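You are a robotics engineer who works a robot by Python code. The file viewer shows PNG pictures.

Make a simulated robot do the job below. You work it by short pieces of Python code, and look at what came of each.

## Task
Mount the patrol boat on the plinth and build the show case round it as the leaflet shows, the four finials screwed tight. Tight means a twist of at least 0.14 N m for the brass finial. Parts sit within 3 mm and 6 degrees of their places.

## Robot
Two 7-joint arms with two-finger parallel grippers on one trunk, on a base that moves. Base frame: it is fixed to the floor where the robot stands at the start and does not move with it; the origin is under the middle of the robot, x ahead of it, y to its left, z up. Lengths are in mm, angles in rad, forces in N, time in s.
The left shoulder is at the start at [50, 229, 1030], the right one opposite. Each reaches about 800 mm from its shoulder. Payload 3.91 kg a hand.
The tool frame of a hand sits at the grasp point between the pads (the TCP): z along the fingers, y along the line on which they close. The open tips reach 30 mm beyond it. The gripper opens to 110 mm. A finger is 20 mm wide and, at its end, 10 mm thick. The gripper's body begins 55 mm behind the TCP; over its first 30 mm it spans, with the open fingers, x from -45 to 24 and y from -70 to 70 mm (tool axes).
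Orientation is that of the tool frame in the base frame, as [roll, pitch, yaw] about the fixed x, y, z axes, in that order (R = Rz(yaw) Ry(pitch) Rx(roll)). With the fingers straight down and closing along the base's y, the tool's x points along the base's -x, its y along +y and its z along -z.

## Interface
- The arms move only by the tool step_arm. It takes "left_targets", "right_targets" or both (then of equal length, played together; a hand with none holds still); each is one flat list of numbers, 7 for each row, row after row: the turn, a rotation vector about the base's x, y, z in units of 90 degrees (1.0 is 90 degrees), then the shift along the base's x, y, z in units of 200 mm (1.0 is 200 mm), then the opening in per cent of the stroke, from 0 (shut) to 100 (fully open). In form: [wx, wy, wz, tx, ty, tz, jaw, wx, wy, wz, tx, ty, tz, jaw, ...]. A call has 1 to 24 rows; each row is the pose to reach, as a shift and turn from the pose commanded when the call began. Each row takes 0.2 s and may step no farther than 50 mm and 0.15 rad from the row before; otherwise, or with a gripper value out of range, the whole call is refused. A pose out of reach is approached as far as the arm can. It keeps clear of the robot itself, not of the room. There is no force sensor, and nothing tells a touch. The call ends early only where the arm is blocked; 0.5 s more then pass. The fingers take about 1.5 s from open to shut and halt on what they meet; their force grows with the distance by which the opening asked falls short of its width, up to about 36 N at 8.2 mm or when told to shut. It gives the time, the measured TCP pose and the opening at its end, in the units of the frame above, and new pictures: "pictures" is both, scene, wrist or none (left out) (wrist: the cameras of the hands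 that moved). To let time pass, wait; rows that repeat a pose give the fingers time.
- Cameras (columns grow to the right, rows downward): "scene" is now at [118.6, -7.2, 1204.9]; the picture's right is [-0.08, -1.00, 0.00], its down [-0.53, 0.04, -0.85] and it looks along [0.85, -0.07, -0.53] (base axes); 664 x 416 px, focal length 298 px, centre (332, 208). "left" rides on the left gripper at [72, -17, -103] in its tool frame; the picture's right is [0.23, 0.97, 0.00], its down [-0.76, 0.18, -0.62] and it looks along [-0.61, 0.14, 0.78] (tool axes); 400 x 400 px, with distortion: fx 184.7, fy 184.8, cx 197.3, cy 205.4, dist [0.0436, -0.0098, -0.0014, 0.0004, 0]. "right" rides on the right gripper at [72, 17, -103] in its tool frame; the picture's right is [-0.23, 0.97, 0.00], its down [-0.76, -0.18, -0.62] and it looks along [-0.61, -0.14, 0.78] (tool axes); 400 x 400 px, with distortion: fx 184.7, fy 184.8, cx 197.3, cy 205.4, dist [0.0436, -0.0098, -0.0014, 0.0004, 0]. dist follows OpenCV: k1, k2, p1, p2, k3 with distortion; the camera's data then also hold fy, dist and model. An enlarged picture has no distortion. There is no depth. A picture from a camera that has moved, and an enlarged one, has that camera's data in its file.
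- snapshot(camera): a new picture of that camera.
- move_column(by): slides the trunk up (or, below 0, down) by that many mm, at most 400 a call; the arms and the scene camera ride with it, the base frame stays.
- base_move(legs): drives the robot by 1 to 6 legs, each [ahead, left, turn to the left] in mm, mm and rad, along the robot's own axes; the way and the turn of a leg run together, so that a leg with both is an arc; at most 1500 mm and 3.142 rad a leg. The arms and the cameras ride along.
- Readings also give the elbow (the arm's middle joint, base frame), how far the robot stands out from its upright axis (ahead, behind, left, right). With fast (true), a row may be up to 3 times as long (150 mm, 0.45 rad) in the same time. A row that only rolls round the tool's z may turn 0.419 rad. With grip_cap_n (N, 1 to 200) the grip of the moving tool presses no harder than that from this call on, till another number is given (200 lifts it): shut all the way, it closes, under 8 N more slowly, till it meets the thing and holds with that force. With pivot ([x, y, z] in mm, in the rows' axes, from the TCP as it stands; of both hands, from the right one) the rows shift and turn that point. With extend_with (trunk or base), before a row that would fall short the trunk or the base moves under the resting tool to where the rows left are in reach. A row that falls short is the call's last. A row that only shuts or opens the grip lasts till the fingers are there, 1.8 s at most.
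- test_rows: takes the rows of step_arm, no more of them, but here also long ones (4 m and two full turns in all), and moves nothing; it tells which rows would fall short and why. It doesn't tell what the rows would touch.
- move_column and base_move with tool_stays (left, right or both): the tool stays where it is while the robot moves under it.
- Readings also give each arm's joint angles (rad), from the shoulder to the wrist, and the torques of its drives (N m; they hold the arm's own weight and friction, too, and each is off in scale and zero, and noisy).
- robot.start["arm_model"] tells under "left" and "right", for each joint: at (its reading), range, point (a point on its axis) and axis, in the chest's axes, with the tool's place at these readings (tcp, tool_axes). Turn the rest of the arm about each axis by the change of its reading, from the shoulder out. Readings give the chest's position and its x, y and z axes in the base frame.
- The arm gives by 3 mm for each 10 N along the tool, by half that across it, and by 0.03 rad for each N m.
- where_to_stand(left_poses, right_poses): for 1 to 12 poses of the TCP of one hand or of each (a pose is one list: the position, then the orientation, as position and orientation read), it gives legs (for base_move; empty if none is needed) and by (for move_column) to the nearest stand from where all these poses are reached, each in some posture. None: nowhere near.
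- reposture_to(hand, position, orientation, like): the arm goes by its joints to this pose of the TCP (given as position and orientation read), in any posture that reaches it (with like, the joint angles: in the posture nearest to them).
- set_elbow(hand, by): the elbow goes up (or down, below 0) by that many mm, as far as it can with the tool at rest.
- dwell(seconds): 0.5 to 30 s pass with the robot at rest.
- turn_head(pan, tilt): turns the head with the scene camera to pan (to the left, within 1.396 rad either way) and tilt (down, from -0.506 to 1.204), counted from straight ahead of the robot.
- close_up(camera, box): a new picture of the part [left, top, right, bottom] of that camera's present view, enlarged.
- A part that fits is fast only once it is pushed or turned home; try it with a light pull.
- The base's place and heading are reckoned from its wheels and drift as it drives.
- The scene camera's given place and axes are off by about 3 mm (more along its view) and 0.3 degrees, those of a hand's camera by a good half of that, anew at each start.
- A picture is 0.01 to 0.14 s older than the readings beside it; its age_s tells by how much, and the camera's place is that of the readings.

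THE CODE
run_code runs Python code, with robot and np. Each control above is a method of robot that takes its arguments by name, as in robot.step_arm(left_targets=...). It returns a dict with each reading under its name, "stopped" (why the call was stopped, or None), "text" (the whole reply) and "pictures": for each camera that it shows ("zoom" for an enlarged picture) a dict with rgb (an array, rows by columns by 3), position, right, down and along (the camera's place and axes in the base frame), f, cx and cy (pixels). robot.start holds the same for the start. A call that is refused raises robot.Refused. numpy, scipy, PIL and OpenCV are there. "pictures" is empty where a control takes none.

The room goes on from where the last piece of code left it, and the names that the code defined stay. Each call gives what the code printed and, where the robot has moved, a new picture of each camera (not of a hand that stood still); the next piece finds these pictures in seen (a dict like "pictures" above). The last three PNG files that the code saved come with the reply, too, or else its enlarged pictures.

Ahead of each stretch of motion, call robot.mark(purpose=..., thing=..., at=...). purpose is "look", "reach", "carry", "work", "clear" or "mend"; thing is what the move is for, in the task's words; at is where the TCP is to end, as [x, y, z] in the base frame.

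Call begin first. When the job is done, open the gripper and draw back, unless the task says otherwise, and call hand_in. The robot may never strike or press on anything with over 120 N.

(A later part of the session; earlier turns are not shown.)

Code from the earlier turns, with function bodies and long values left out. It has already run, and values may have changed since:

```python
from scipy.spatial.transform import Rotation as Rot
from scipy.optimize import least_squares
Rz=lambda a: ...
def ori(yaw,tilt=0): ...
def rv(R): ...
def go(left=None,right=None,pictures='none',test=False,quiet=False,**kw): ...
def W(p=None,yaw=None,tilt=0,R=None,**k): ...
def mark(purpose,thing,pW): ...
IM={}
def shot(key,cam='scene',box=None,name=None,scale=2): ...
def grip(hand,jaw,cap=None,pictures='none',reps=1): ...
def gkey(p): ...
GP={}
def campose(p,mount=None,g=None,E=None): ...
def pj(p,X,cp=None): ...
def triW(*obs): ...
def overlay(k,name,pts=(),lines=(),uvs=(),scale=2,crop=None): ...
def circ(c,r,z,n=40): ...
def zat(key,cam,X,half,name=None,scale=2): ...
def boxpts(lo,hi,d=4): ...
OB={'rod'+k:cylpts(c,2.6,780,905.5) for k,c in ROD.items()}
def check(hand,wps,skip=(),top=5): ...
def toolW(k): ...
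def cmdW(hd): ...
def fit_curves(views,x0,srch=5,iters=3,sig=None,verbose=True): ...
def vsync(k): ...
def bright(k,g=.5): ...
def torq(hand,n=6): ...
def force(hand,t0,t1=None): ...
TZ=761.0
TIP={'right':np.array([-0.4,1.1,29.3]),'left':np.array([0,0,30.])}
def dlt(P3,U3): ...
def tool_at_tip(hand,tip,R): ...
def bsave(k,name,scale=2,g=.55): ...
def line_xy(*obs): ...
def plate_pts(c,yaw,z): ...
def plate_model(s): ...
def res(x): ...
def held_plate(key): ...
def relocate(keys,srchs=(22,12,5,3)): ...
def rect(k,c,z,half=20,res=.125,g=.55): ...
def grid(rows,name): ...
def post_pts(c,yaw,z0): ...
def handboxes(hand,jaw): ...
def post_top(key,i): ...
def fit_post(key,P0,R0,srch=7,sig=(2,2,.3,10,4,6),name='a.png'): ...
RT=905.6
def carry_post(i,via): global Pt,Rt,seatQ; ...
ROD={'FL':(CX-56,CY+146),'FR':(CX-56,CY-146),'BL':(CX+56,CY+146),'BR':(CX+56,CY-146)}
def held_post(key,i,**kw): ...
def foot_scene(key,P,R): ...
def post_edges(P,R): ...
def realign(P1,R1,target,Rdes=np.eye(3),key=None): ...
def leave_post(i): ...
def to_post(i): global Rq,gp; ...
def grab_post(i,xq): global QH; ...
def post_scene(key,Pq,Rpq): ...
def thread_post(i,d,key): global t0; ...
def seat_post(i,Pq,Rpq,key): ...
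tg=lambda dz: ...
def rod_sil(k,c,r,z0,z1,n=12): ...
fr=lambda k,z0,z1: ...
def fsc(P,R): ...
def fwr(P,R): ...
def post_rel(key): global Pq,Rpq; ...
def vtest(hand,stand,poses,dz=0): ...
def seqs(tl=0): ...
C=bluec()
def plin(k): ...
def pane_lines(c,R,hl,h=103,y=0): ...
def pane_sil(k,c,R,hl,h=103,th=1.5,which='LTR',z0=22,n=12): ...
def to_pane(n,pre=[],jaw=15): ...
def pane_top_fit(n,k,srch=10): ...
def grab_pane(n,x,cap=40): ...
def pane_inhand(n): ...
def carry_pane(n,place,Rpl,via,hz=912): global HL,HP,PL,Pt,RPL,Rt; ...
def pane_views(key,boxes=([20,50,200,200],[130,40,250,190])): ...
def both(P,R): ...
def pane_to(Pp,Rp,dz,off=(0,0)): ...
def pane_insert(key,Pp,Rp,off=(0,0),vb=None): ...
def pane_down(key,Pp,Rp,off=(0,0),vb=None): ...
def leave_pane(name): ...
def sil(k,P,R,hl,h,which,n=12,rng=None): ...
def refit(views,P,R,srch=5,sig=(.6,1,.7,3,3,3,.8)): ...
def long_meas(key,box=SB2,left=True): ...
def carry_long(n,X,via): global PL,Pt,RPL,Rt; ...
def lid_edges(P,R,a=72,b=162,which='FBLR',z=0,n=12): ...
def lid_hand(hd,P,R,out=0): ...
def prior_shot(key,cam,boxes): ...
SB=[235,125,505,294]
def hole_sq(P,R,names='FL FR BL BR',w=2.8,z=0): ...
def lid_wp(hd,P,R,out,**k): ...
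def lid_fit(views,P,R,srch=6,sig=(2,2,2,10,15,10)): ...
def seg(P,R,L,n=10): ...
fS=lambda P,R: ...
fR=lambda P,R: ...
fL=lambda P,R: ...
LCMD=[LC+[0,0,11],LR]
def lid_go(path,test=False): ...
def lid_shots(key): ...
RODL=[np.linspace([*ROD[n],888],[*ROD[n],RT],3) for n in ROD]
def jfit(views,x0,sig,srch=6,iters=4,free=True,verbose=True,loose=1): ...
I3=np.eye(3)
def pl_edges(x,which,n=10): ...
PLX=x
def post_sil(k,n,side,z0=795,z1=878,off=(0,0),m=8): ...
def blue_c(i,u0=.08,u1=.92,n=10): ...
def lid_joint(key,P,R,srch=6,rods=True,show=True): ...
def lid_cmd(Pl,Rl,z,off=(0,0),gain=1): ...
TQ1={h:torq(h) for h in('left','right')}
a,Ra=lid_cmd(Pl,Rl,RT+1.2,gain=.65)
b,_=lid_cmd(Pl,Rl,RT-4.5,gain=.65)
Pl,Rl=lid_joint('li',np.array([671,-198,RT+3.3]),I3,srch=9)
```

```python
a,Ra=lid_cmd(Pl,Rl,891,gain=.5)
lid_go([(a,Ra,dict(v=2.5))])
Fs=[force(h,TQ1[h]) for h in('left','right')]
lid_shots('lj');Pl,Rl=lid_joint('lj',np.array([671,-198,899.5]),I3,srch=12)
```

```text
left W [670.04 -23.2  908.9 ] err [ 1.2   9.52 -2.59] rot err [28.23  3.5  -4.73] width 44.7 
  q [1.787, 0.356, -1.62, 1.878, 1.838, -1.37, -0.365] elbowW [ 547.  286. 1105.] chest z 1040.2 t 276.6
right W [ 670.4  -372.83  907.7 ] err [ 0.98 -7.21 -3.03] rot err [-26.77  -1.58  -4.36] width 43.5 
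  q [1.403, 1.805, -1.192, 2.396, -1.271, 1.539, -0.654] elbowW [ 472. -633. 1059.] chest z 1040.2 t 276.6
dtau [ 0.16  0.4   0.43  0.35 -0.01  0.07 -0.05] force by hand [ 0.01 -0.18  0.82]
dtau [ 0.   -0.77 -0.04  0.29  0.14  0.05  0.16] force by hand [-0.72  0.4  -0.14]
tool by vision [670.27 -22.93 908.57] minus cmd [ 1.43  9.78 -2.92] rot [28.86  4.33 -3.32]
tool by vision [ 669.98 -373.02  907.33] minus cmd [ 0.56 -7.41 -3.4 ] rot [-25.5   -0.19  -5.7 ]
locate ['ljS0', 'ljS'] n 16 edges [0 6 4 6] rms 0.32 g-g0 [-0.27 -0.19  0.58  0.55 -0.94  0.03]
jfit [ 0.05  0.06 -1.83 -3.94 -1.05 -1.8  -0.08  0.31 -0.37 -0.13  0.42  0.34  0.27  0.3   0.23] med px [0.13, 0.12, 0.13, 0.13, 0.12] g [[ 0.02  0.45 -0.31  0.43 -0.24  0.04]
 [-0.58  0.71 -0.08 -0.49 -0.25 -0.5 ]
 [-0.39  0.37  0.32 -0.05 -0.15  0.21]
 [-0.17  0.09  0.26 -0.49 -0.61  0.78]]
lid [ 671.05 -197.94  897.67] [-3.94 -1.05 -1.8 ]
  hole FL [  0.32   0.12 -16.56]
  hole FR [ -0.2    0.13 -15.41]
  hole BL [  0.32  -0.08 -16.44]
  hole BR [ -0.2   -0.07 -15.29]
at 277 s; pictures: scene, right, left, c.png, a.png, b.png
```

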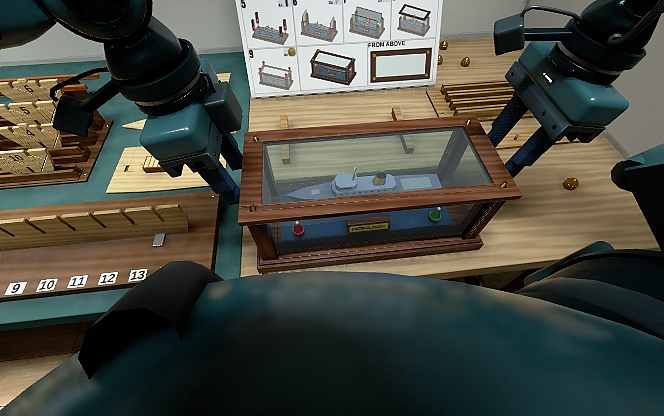

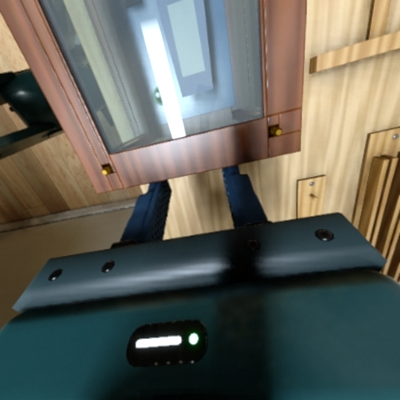

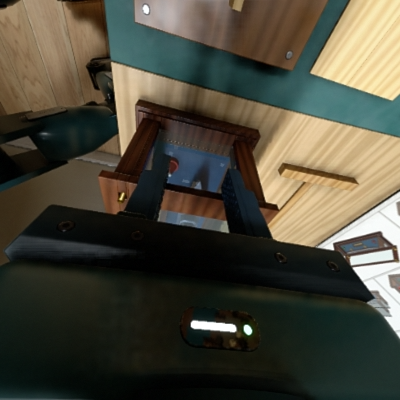

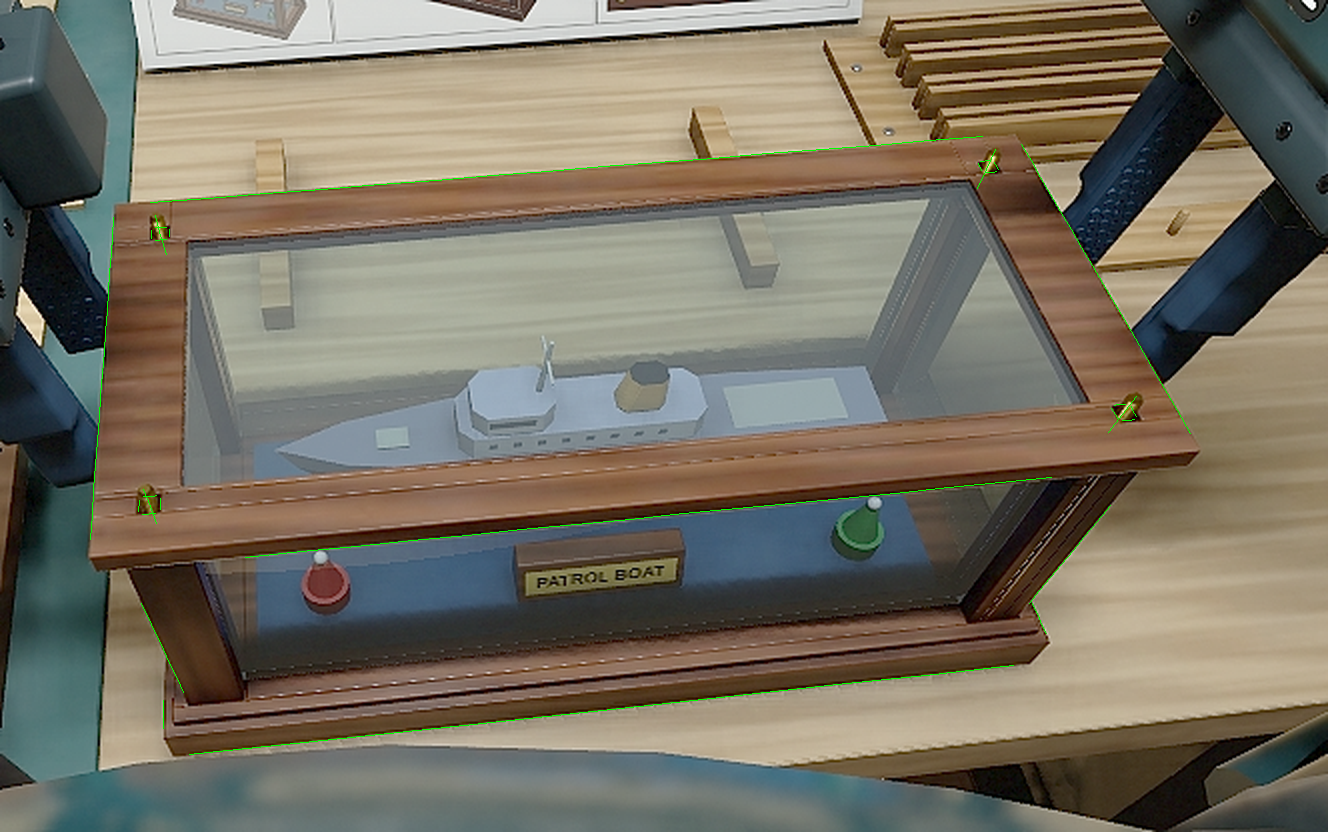

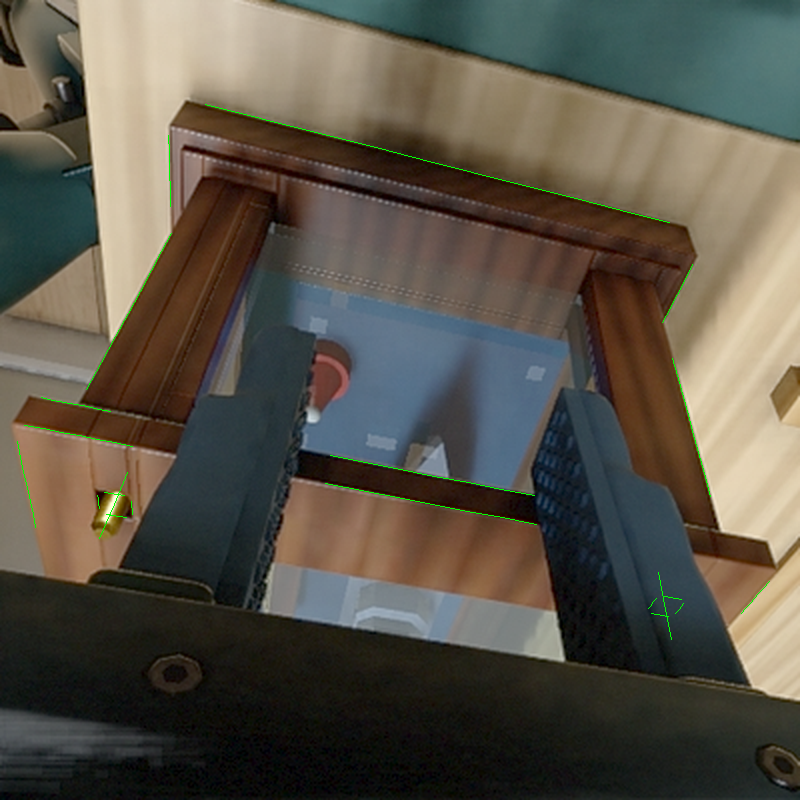

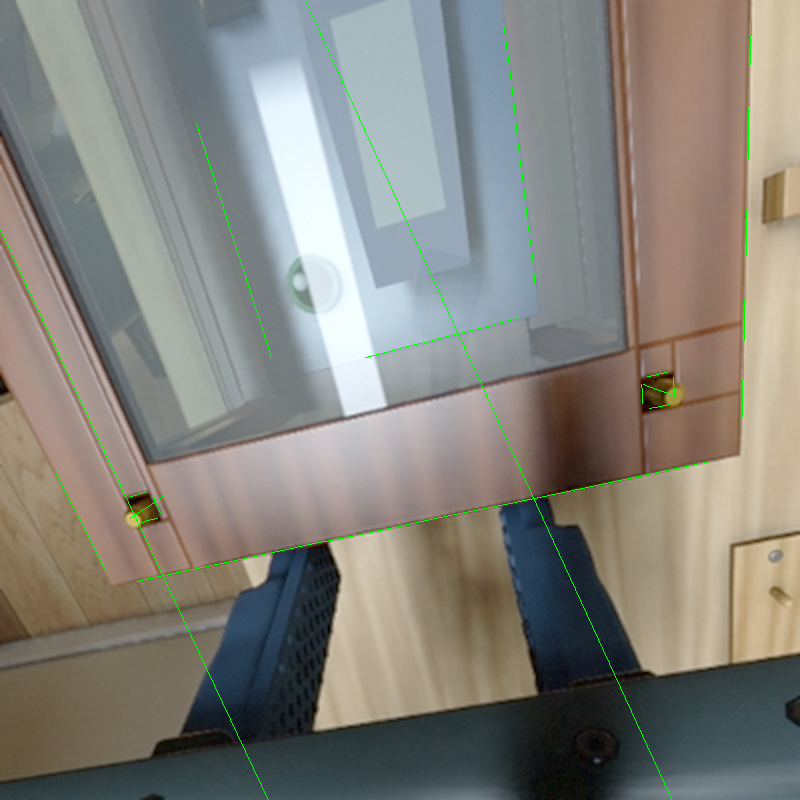

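```python
a,Ra=lid_cmd(Pl,Rl,886.2,gain=.3)
lid_go([(a,Ra,dict(v=2))])
Fs=[force(h,TQ1[h]) for h in('left','right')]
mark('clear','lid',lid_hand('right',a,Ra,9)[0])
go(**{h:[lid_wp(h,a-[0,0,2],Ra,1,v=4,rnd=0),lid_wp(h,a-[0,0,1],Ra,9,v=6)] for h in('left','right')})
lid_shots('lk');Pl,Rl=lid_joint('lk',np.array([671,-198,895.]),I3,srch=8,show=False)
bsave('lkS','c.png',g=.7);bsave('lkLq0','a.png',g=.6);zat('f4s','scene',[698.5,-571.5,768],25);bsave('f4s','b.png',g=.7)
```

```text
left W [670.67 -21.82 907.6 ] err [ 1.93 10.93 -0.22] rot err [26.04  3.24 -2.28] width 44.7 
  q [1.782, 0.358, -1.621, 1.881, 1.833, -1.365, -0.363] elbowW [ 551.  286. 1100.] chest z 1039.3 t 277.5
right W [ 670.35 -373.34  904.3 ] err [ 0.85 -7.69 -2.37] rot err [-22.95   0.23  -3.46] width 43.5 
  q [1.396, 1.806, -1.199, 2.396, -1.278, 1.527, -0.661] elbowW [ 470. -631. 1057.] chest z 1039.3 t 277.5
dtau [-0.89  0.19 -0.59  0.31 -0.09 -0.3  -0.11] force by hand [-0.24  1.2  -1.94]
dtau [-0.9  -1.18 -1.05 -0.74 -0.27  0.32  0.11] force by hand [ 0.38 -1.39 -4.1 ]
left W [668.29 -14.2  905.5 ] err [-0.4   0.05 -1.41] rot err [-1.95  3.18 -4.32] width 44.5 
  q [1.765, 0.401, -1.618, 1.904, 1.831, -1.349, -0.386] elbowW [ 542.  297. 1097.] chest z 1041.9 t 278.8
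right W [ 669.45 -383.83  903.1 ] err [-0.1   0.31 -2.47] rot err [ 1.05 -0.91 -0.71] width 43.3 
  q [1.461, 1.855, -1.283, 2.386, -1.274, 1.511, -0.73] elbowW [ 453. -631. 1057.] chest z 1041.9 t 278.8
tool by vision [668.94 -13.6  905.4 ] minus cmd [ 0.25  0.65 -1.51] rot [-2.43  3.94 -3.96]
tool by vision [ 668.77 -383.92  902.89] minus cmd [-0.78  0.22 -2.69] rot [ 1.14 -1.41 -1.06]
locate ['lkS0', 'lkS'] n 16 edges [0 6 4 6] rms 0.31 g-g0 [-0.28 -0.23  0.6   0.68 -0.98  0.01]
jfit [-0.15 -0.01  0.65 -3.7  -0.46 -0.89 -0.02  0.24 -0.37 -0.21  0.39  0.31  0.24  0.48  0.34] med px [0.13, 0.11, 0.12, 0.14, 0.15] g [[-0.28  0.27 -0.3   0.59 -0.53 -0.1 ]
 [-0.72  0.    0.03  0.05 -0.25 -0.7 ]
 [-0.37  0.46  0.36 -0.01 -0.13 -0.06]
 [-0.15  0.1   0.24 -0.47 -0.62  0.87]]
lid [ 670.85 -198.01  895.65] [-3.7  -0.46 -0.89]
  hole FL [ -0.02   0.01 -18.52]
  hole FR [ -0.28   0.01 -17.44]
  hole BL [ -0.02  -0.09 -18.47]
  hole BR [ -0.28  -0.09 -17.39]
at 279 s; pictures: scene, right, left, c.png, a.png, b.png
```

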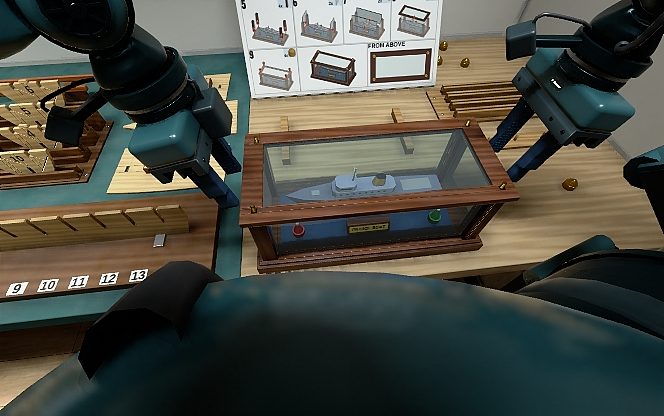

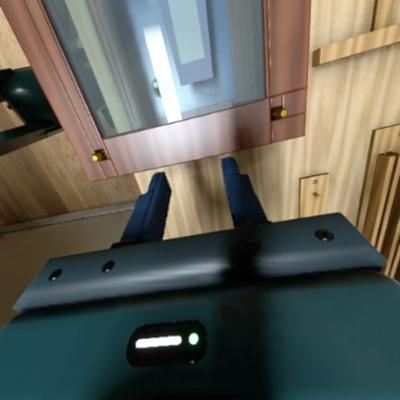

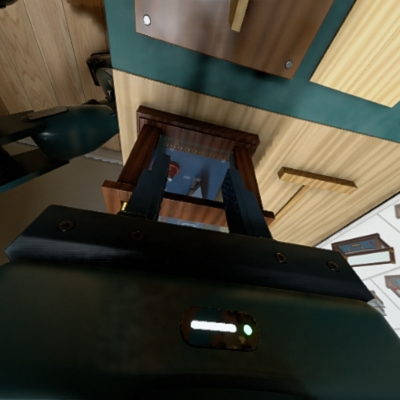

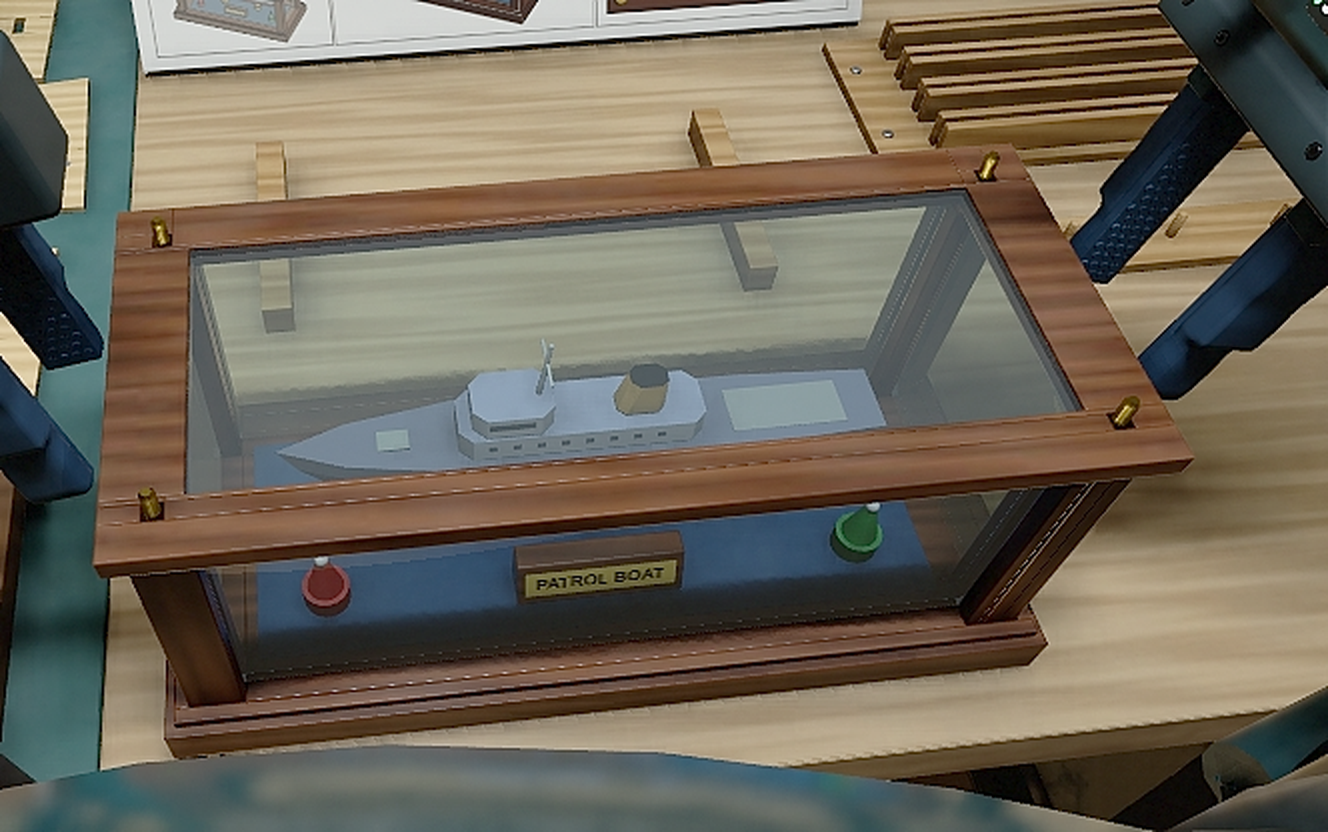

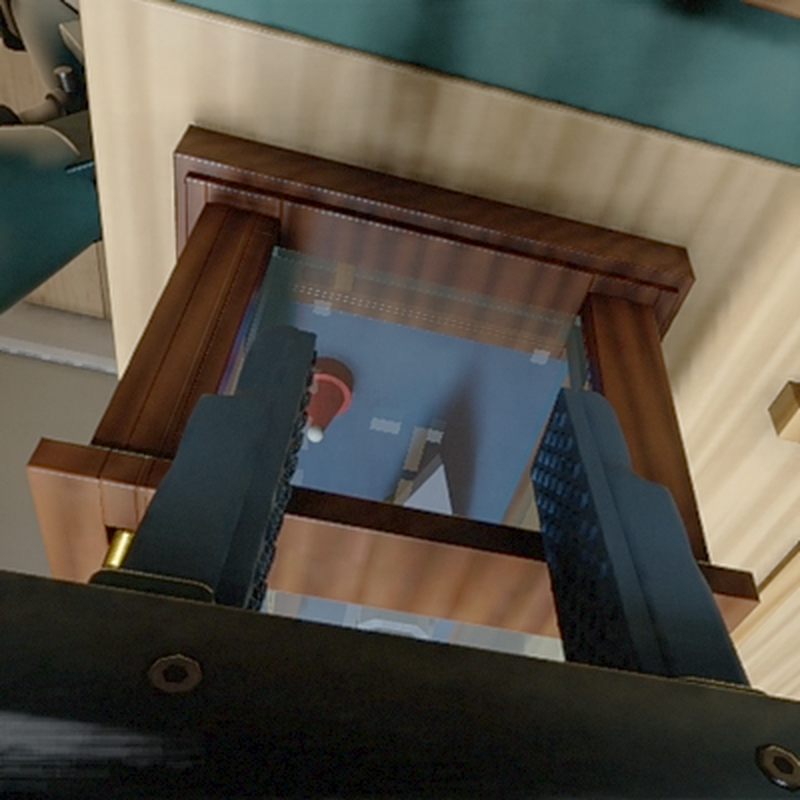

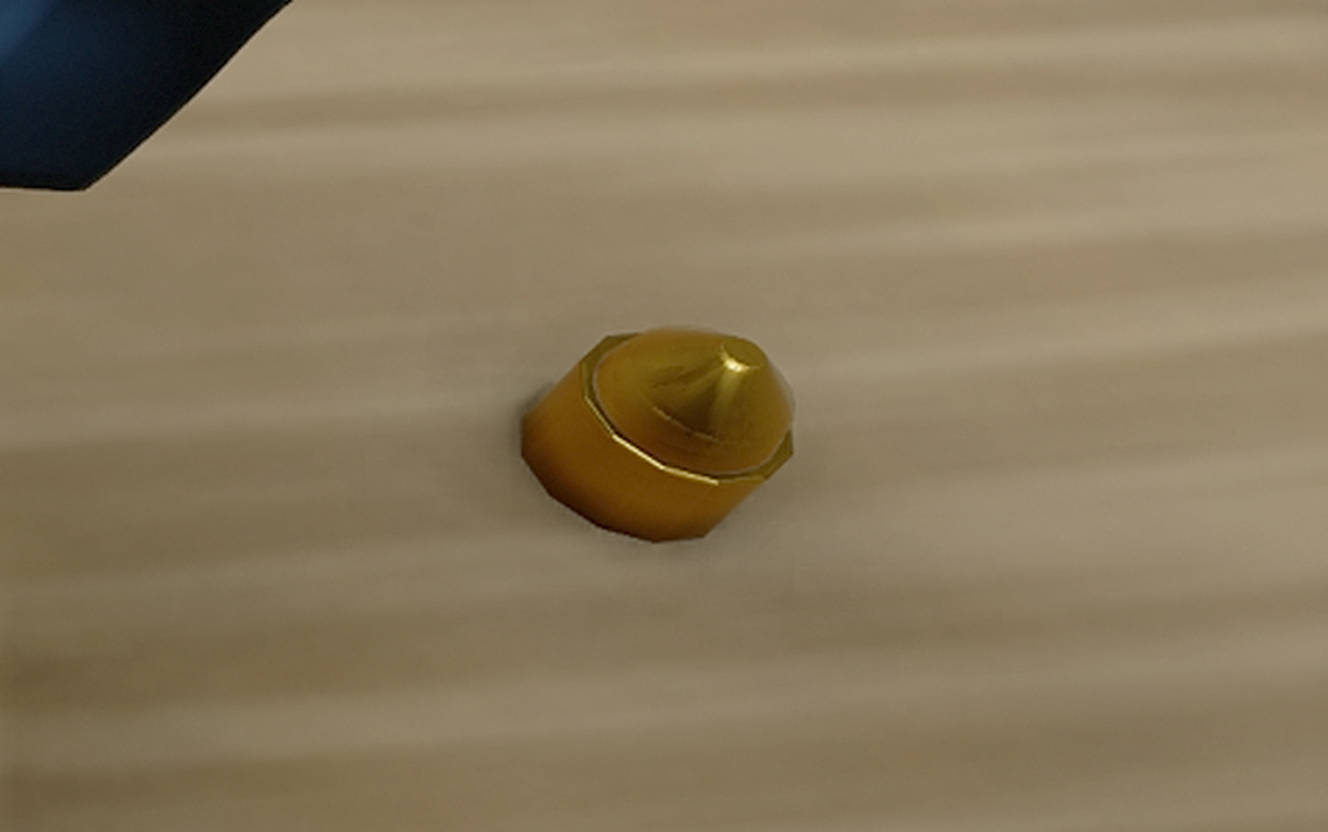

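```python
LTOP=895.5
OB['lid']=boxpts([599,-360,887.5],[743,-36,LTOP],4);OB['stand']=boxpts([815,-325,761],[920,-65,776],6)
F4=np.array([698.5,-571.5]);Rf=ori(-np.pi/2)
pr,Rr=cmdW('right');pl,Rl_=cmdW('left')
gp=tool_at_tip('right',[*F4,762.2],Rf)
wr=[W(pr+[2,-50,2],R=ori(-np.pi/2,-.15),v=28,rnd=25),W(gp+[-3,25,70],R=Rf,jaw=34,v=36,rnd=25),W(gp+[0,0,24],v=20)]
wl=[W([671,112,932],R=ori(-np.pi/2,.9),jaw=108,v=22)]
c1=check('right',wr);c2=check('left',wl);r=go(left=wl,right=wr,test=True)
assert min(c1,c2)>3 and 'every row' in r['text']
mark('reach','brass finial',gp);go(left=wl,right=wr)
prior_shot('f4a','right',([155,125,235,205],));shot('f4as0',box=SB);zat('f4as','scene',[*F4,768],25)
bsave('f4aq0','a.png',g=.7);bsave('f4as','b.png',g=.7)
```

```text
clear: [(8.7, 'fin4', 'tip-', 8), (15.1, 'lid', 'tip+', 0), (24.2, 'PFR', 'tip-', 0), (24.3, 'PBR', 'tip+', 0), (26.2, 'table', 'tip-', 8)] of 9
clear: [(10.4, 'lid', 'tip-', 0), (17.5, 'PFL', 'tip-', 0), (20.3, 'PBL', 'tip+', 0), (23.6, 'paneL', 'tip-', 0), (27.7, 'rodFL', 'fing-', 0)] of 7
9 rows: every row is in reach
left W [672.27 112.25 932.  ] err [1.27 0.25 0.  ] rot err [-0.   -1.61  1.03] width 107.7 
  q [1.445, 0.965, -1.367, 1.834, 2.311, -1.22, -1.11] elbowW [ 406.  402. 1018.] chest z 1036.6 t 281.2
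right W [ 698.14 -570.74  813.  ] err [ 0.74  0.36 -2.5 ] rot err [-1.    2.59 -2.  ] width 34.1 
  q [1.304, 2.012, -1.52, 1.993, -1.546, 1.354, -1.29] elbowW [ 410. -634. 1067.] chest z 1036.6 t 281.2
tool by vision [ 697.19 -571.32  813.02] minus cmd [-0.21 -0.22 -2.48] rot [-0.17  2.79 -1.52]
at 281 s; pictures: scene, right, left, a.png, b.png
```

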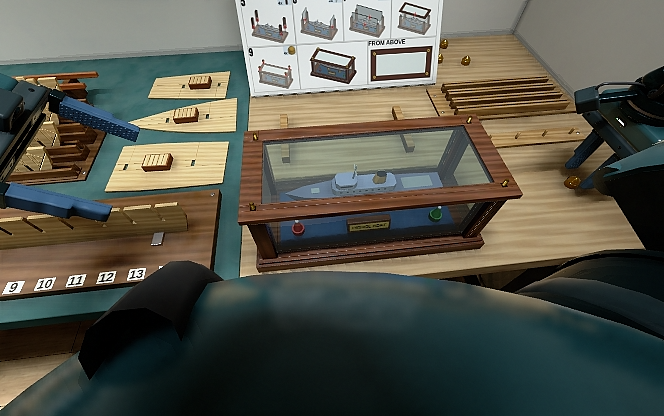

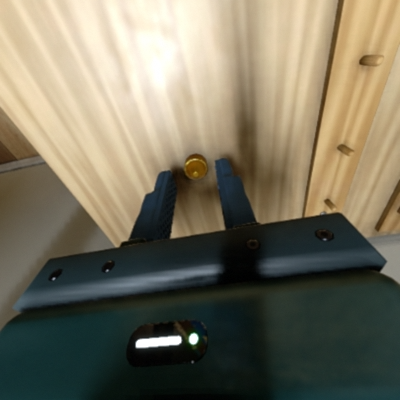

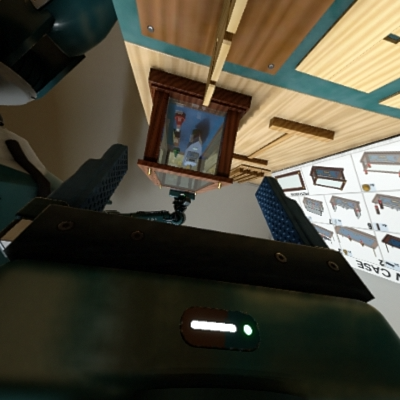

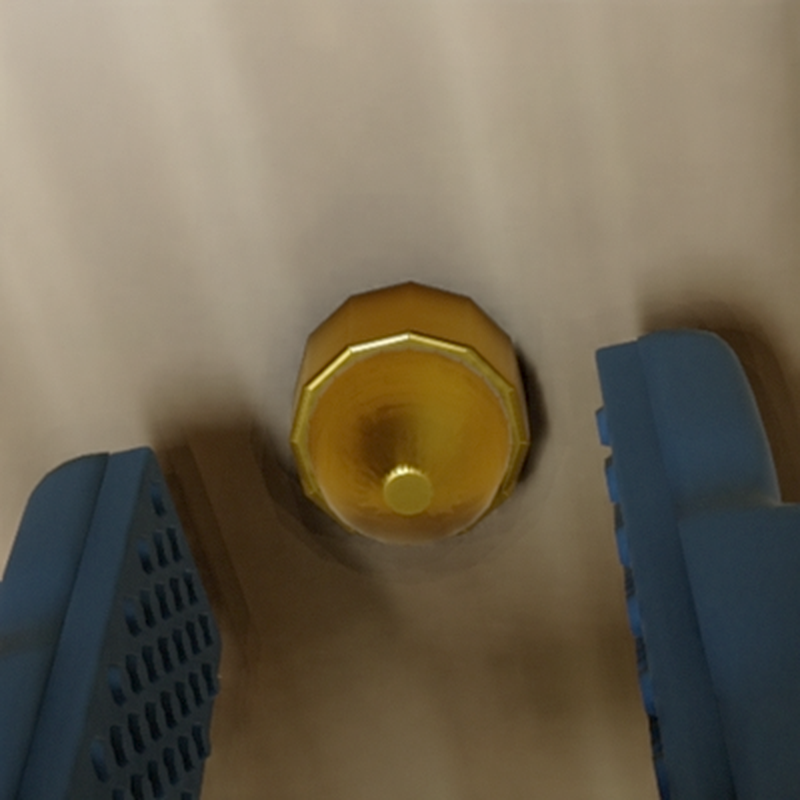

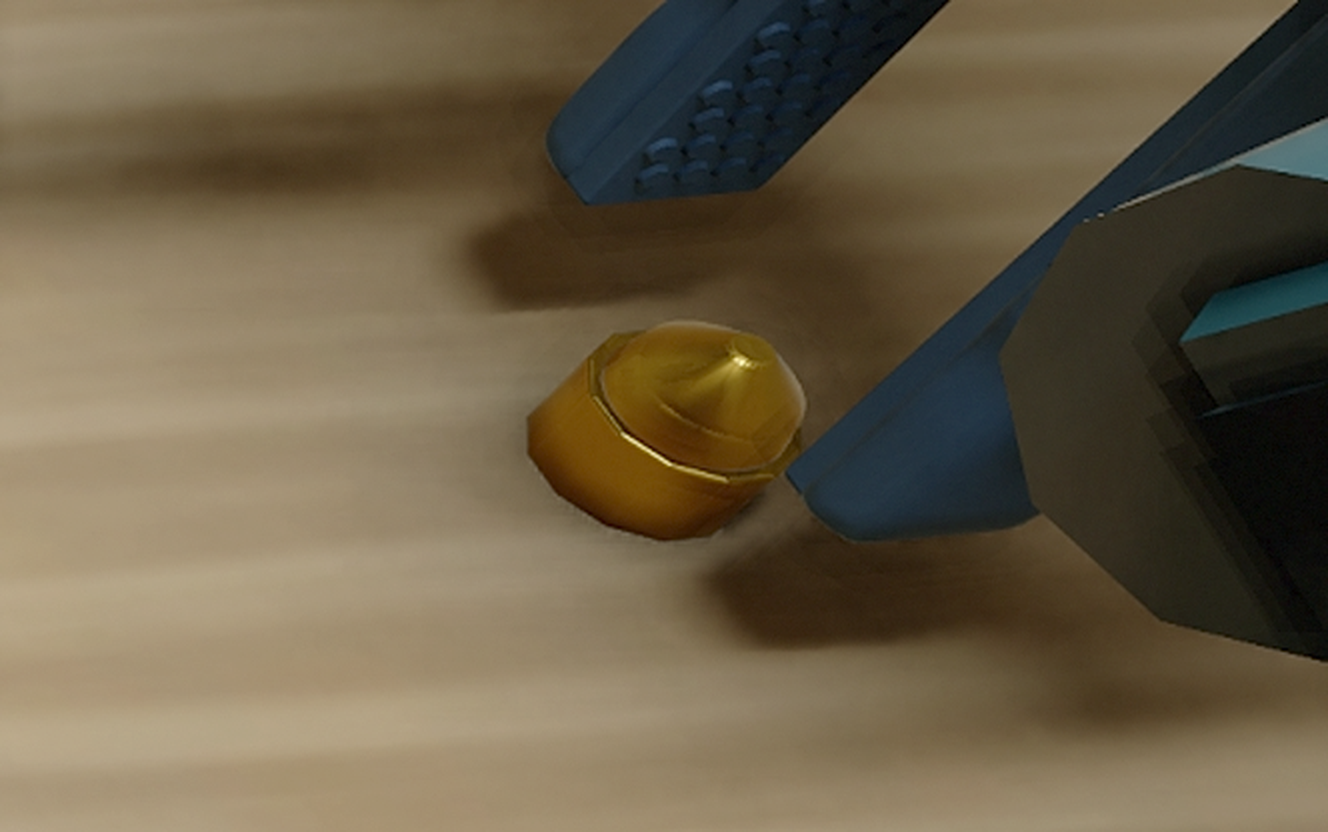

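```python
GP[gkey(IM['f4as'])]=GP[gkey(IM['lkS'])].copy()
jfit([('f4as0',lambda x:pl_edges(PLX,'Fb Lt Rt')+post_sil('f4as0','FL','l',off=(-.13,.42),z1=850)+post_sil('f4as0','FR','r',off=(.32,.25),z1=850))],np.zeros(1),[1],srch=4)
def vtx(x,i,z): a=x[3]+i*np.pi/6;return np.array([x[0]+x[2]*np.cos(a),x[1]+x[2]*np.sin(a),TZ+z])
obs=[(0,0,(411,282)),(1,0,(351,297)),(-1,0,(471,297)),(0,1,(410,333)),(1,1,(347,347)),(-1,1,(473,348)),(2,1,(303,388)),(-2,1,(518,391)),(3,1,(291,443)),(-3,1,(530,446))]
def res(x):
    r=[pj(IM['f4aq0'],vtx(x,i,x[4]*t_))[0]-np.array(uv)/2 for i,t_,uv in obs]+[pj(IM['f4aq0'],[x[0],x[1],TZ+x[5]])[0]-np.array([408,490])/2]
    return np.concatenate(r)
s=least_squares(res,[698.5,-571.5,10,1.3,10,20]);print(s.x,np.round(s.fun,1));xf=s.x
print(triW(('f4aq0',(408,490),2),('f4as',(751,351),2)))
def fin_model(x,z0=0): return [np.array([vtx(x,i,z0+z) for i in range(13)]) for z in(0,x[4])]+[circ(x[:2],2,TZ+z0+x[5])]
overlay(bright('f4as',.7),'a.png',lines=fin_model(xf));IM.pop('_b')
shot('lv',cam='left',box=[130,140,245,200]);bsave('lv','b.png',g=.7,scale=3)
```

```text
jfit [0.] med px [0.12] g [[-0.17  0.01  0.12 -0.45 -0.73  0.67]]
[ 698.9  -572.69   10.48    1.33   10.25   18.18] [ 0.  -0.1  0.3 -0.2 -0.3  0.3  0.2 -0.6  0.5 -0.  -0.1  0.1  0.3  0.3 -0.7 -0.2 -0.9  0.4  0.1  0.   0.6  0. ]
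(array([ 698.59, -573.6 ,  777.33]), [0.1, 0.1])
at 281 s; pictures: a.png, b.png
```

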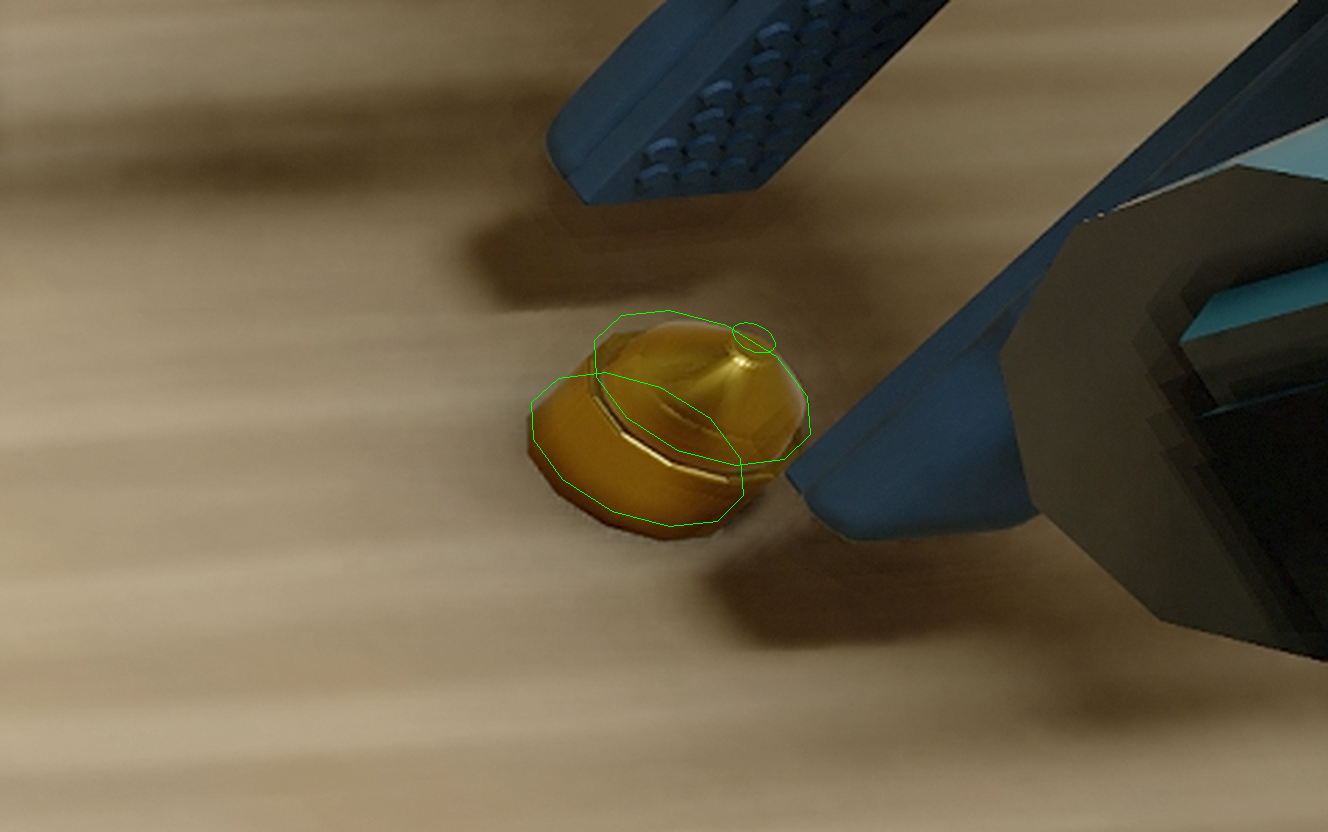

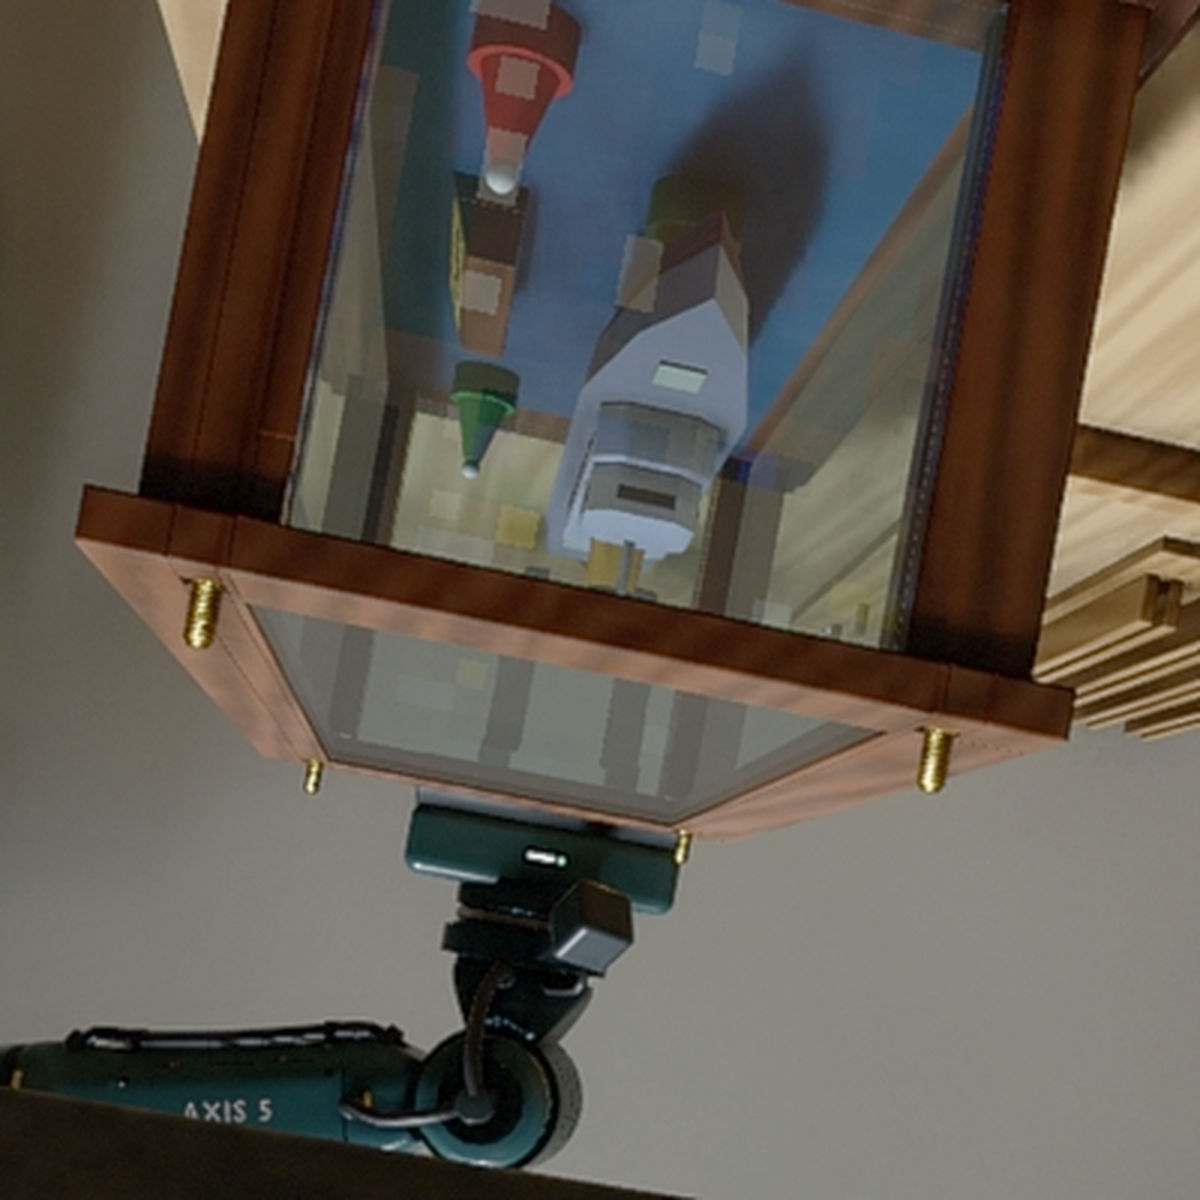

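```python
FR_=10.4;FH=10.2;FT=18.2
def fin_pts(P,R,ph=0): 
    v=lambda i,z:P+R@[FR_*np.cos(ph+i*np.pi/6),FR_*np.sin(ph+i*np.pi/6),z]
    return v
def fin_lines(P,R,ph=0):
    v=fin_pts(P,R,ph);return [np.array([v(i,z) for i in range(13)]) for z in(0,FH)]+[P+circ([0,0],2,FT)@R.T]
F4=xf[:2].copy();Rf=ori(-np.pi/2+.021);vsync('f4afull');tq=torq('right')
go(right=[W(tool_at_tip('right',[*F4,762.6],Rf),R=Rf,v=8,jaw=27)]);force('right',tq)
prior_shot('f4b','right',([160,140,240,220],));print('tip z',(toolW('f4bfull')[0]+toolW('f4bfull')[1]@TIP['right']))
overlay(bright('f4bq0',.7),'a.png',lines=fin_lines(np.r_[F4,TZ],I3,1.33));IM.pop('_b');zat('f4bs','scene',[*F4,768],25);bsave('f4bs','b.png',g=.6)
```

```text
right W [ 697.59 -570.16  790.7 ] err [-0.2   2.16 -1.2 ] rot err [-2.86 -6.65  0.01] width 26.6 
  q [1.283, 1.998, -1.574, 1.986, -1.573, 1.274, -1.306] elbowW [ 418. -632. 1068.] chest z 1036.6 t 282.7
dtau [ 0.76  0.66  0.69 -0.01 -0.01  0.09  0.04] force by hand [-0.49 -0.19  3.29]
tool by vision [ 697.02 -570.75  790.64] minus cmd [-0.76  1.56 -1.26] rot [-2.41 -6.29 -1.08]
tip z [ 698.32 -571.2   761.35]
at 283 s; pictures: scene, right, a.png, b.png
```

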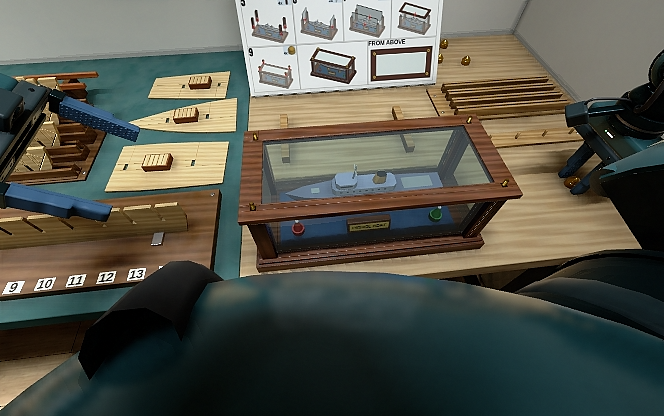

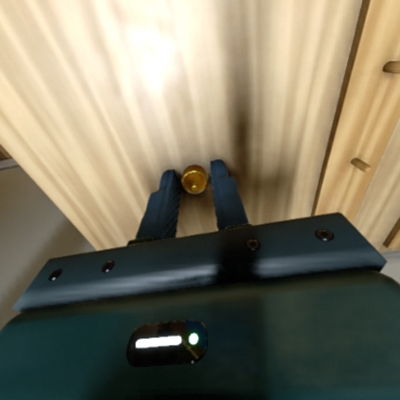

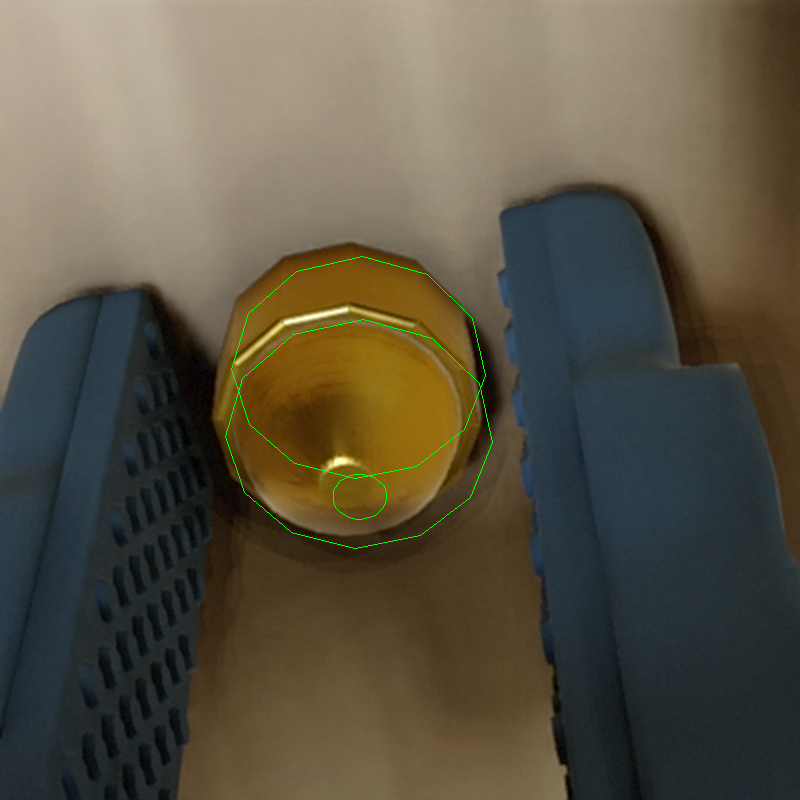

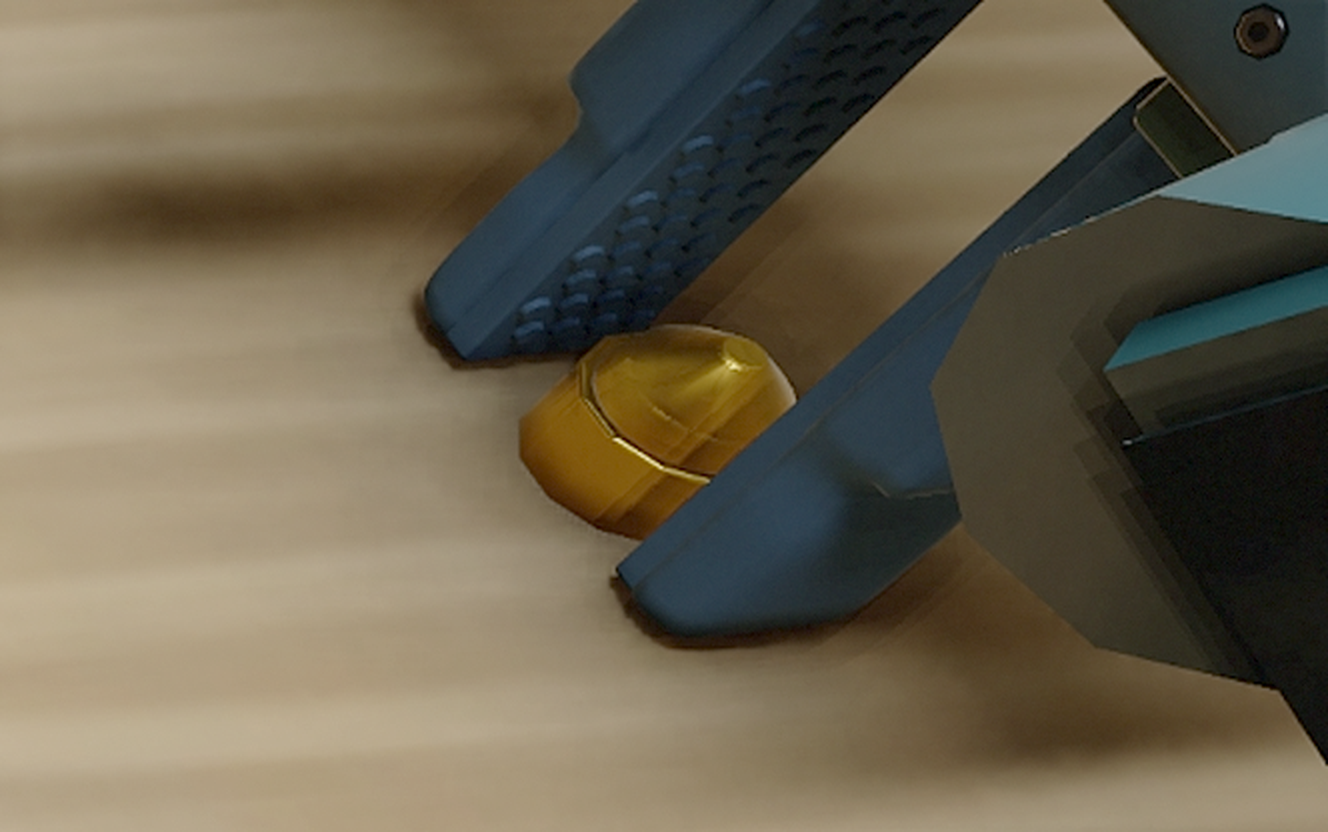

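```python
grip('right',0,cap=25)
def fin_curves(k,P,R,ph,sides=True):
    """visible straight edges of the collar (bottom and rim, facing the camera) and the top disc"""
    o=(campose(IM[k])[0]-P)@R;az=np.arctan2(o[1],o[0]);v=fin_pts(P,R,ph);L=[]
    for i in range(12):
        a=ph+(i+.5)*np.pi/6
        if np.cos(a-az)>.45:
            for z in(0,FH): A,B=v(i,z),v(i+1,z);L.append(np.linspace(A+(B-A)*.2,B+(A-B)*.2,4))
    return L
def fin_fit(k,P,R,ph,srch=8,sig=(2,2,.4,30,30,100),name='a.png'):
    ph0=ph;mk=lambda x:(P+x[:3],Rot.from_rotvec(np.r_[x[3:5],0]/1000).as_matrix()@R@Rz(x[5]/1000))
    o=(campose(IM[k])[0]-P)@R;az=np.arctan2(o[1],o[0]);idx=[i for i in range(12) if np.cos(ph+(i+.5)*np.pi/6-az)>.45]
    def f(x):
        v=fin_pts(*mk(x),ph);return [np.linspace(v(i,z)*.8+v(i+1,z)*.2,v(i,z)*.2+v(i+1,z)*.8,4) for i in idx for z in(0,FH)]
    x=fit_curves([(k,f)],np.zeros(6),srch=srch,sig=sig);P1,R1=mk(x)
    if name: overlay(bright(k,.7),name,lines=fin_lines(P1,R1,ph));IM.pop('_b')
    return P1,R1
FB=[160,140,240,220]
prior_shot('f4c','right',(FB,));P_,R_=toolW('f4cfull')
P0=P_+R_@[-0.6,1.1,0];P0[2]=TZ
Pf,Rf_=fin_fit('f4cq0',P0,I3,1.33,sig=(2,2,.3,10,10,60))
HF=(R_.T@(Pf-P_),R_.T@Rf_);print(HF[0],HF[1][:,2])
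```

```text
right W [ 697.59 -570.16  790.8 ] err [-0.2   2.16 -1.1 ] rot err [-2.86 -6.65  0.01] width 19.4 
  q [1.283, 1.998, -1.574, 1.984, -1.573, 1.276, -1.306] elbowW [ 418. -632. 1068.] chest z 1036.6 t 283.2
tool by vision [ 697.02 -570.75  790.74] minus cmd [-0.77  1.56 -1.16] rot [-2.42 -6.26 -1.05]
fit [ 0.52  0.11  0.01  6.21  1.9  -0.03] med 0.22
[-0.42  1.43 29.74] [-0.01  0.01 -1.  ]
at 283 s; pictures: scene, right, a.png
```

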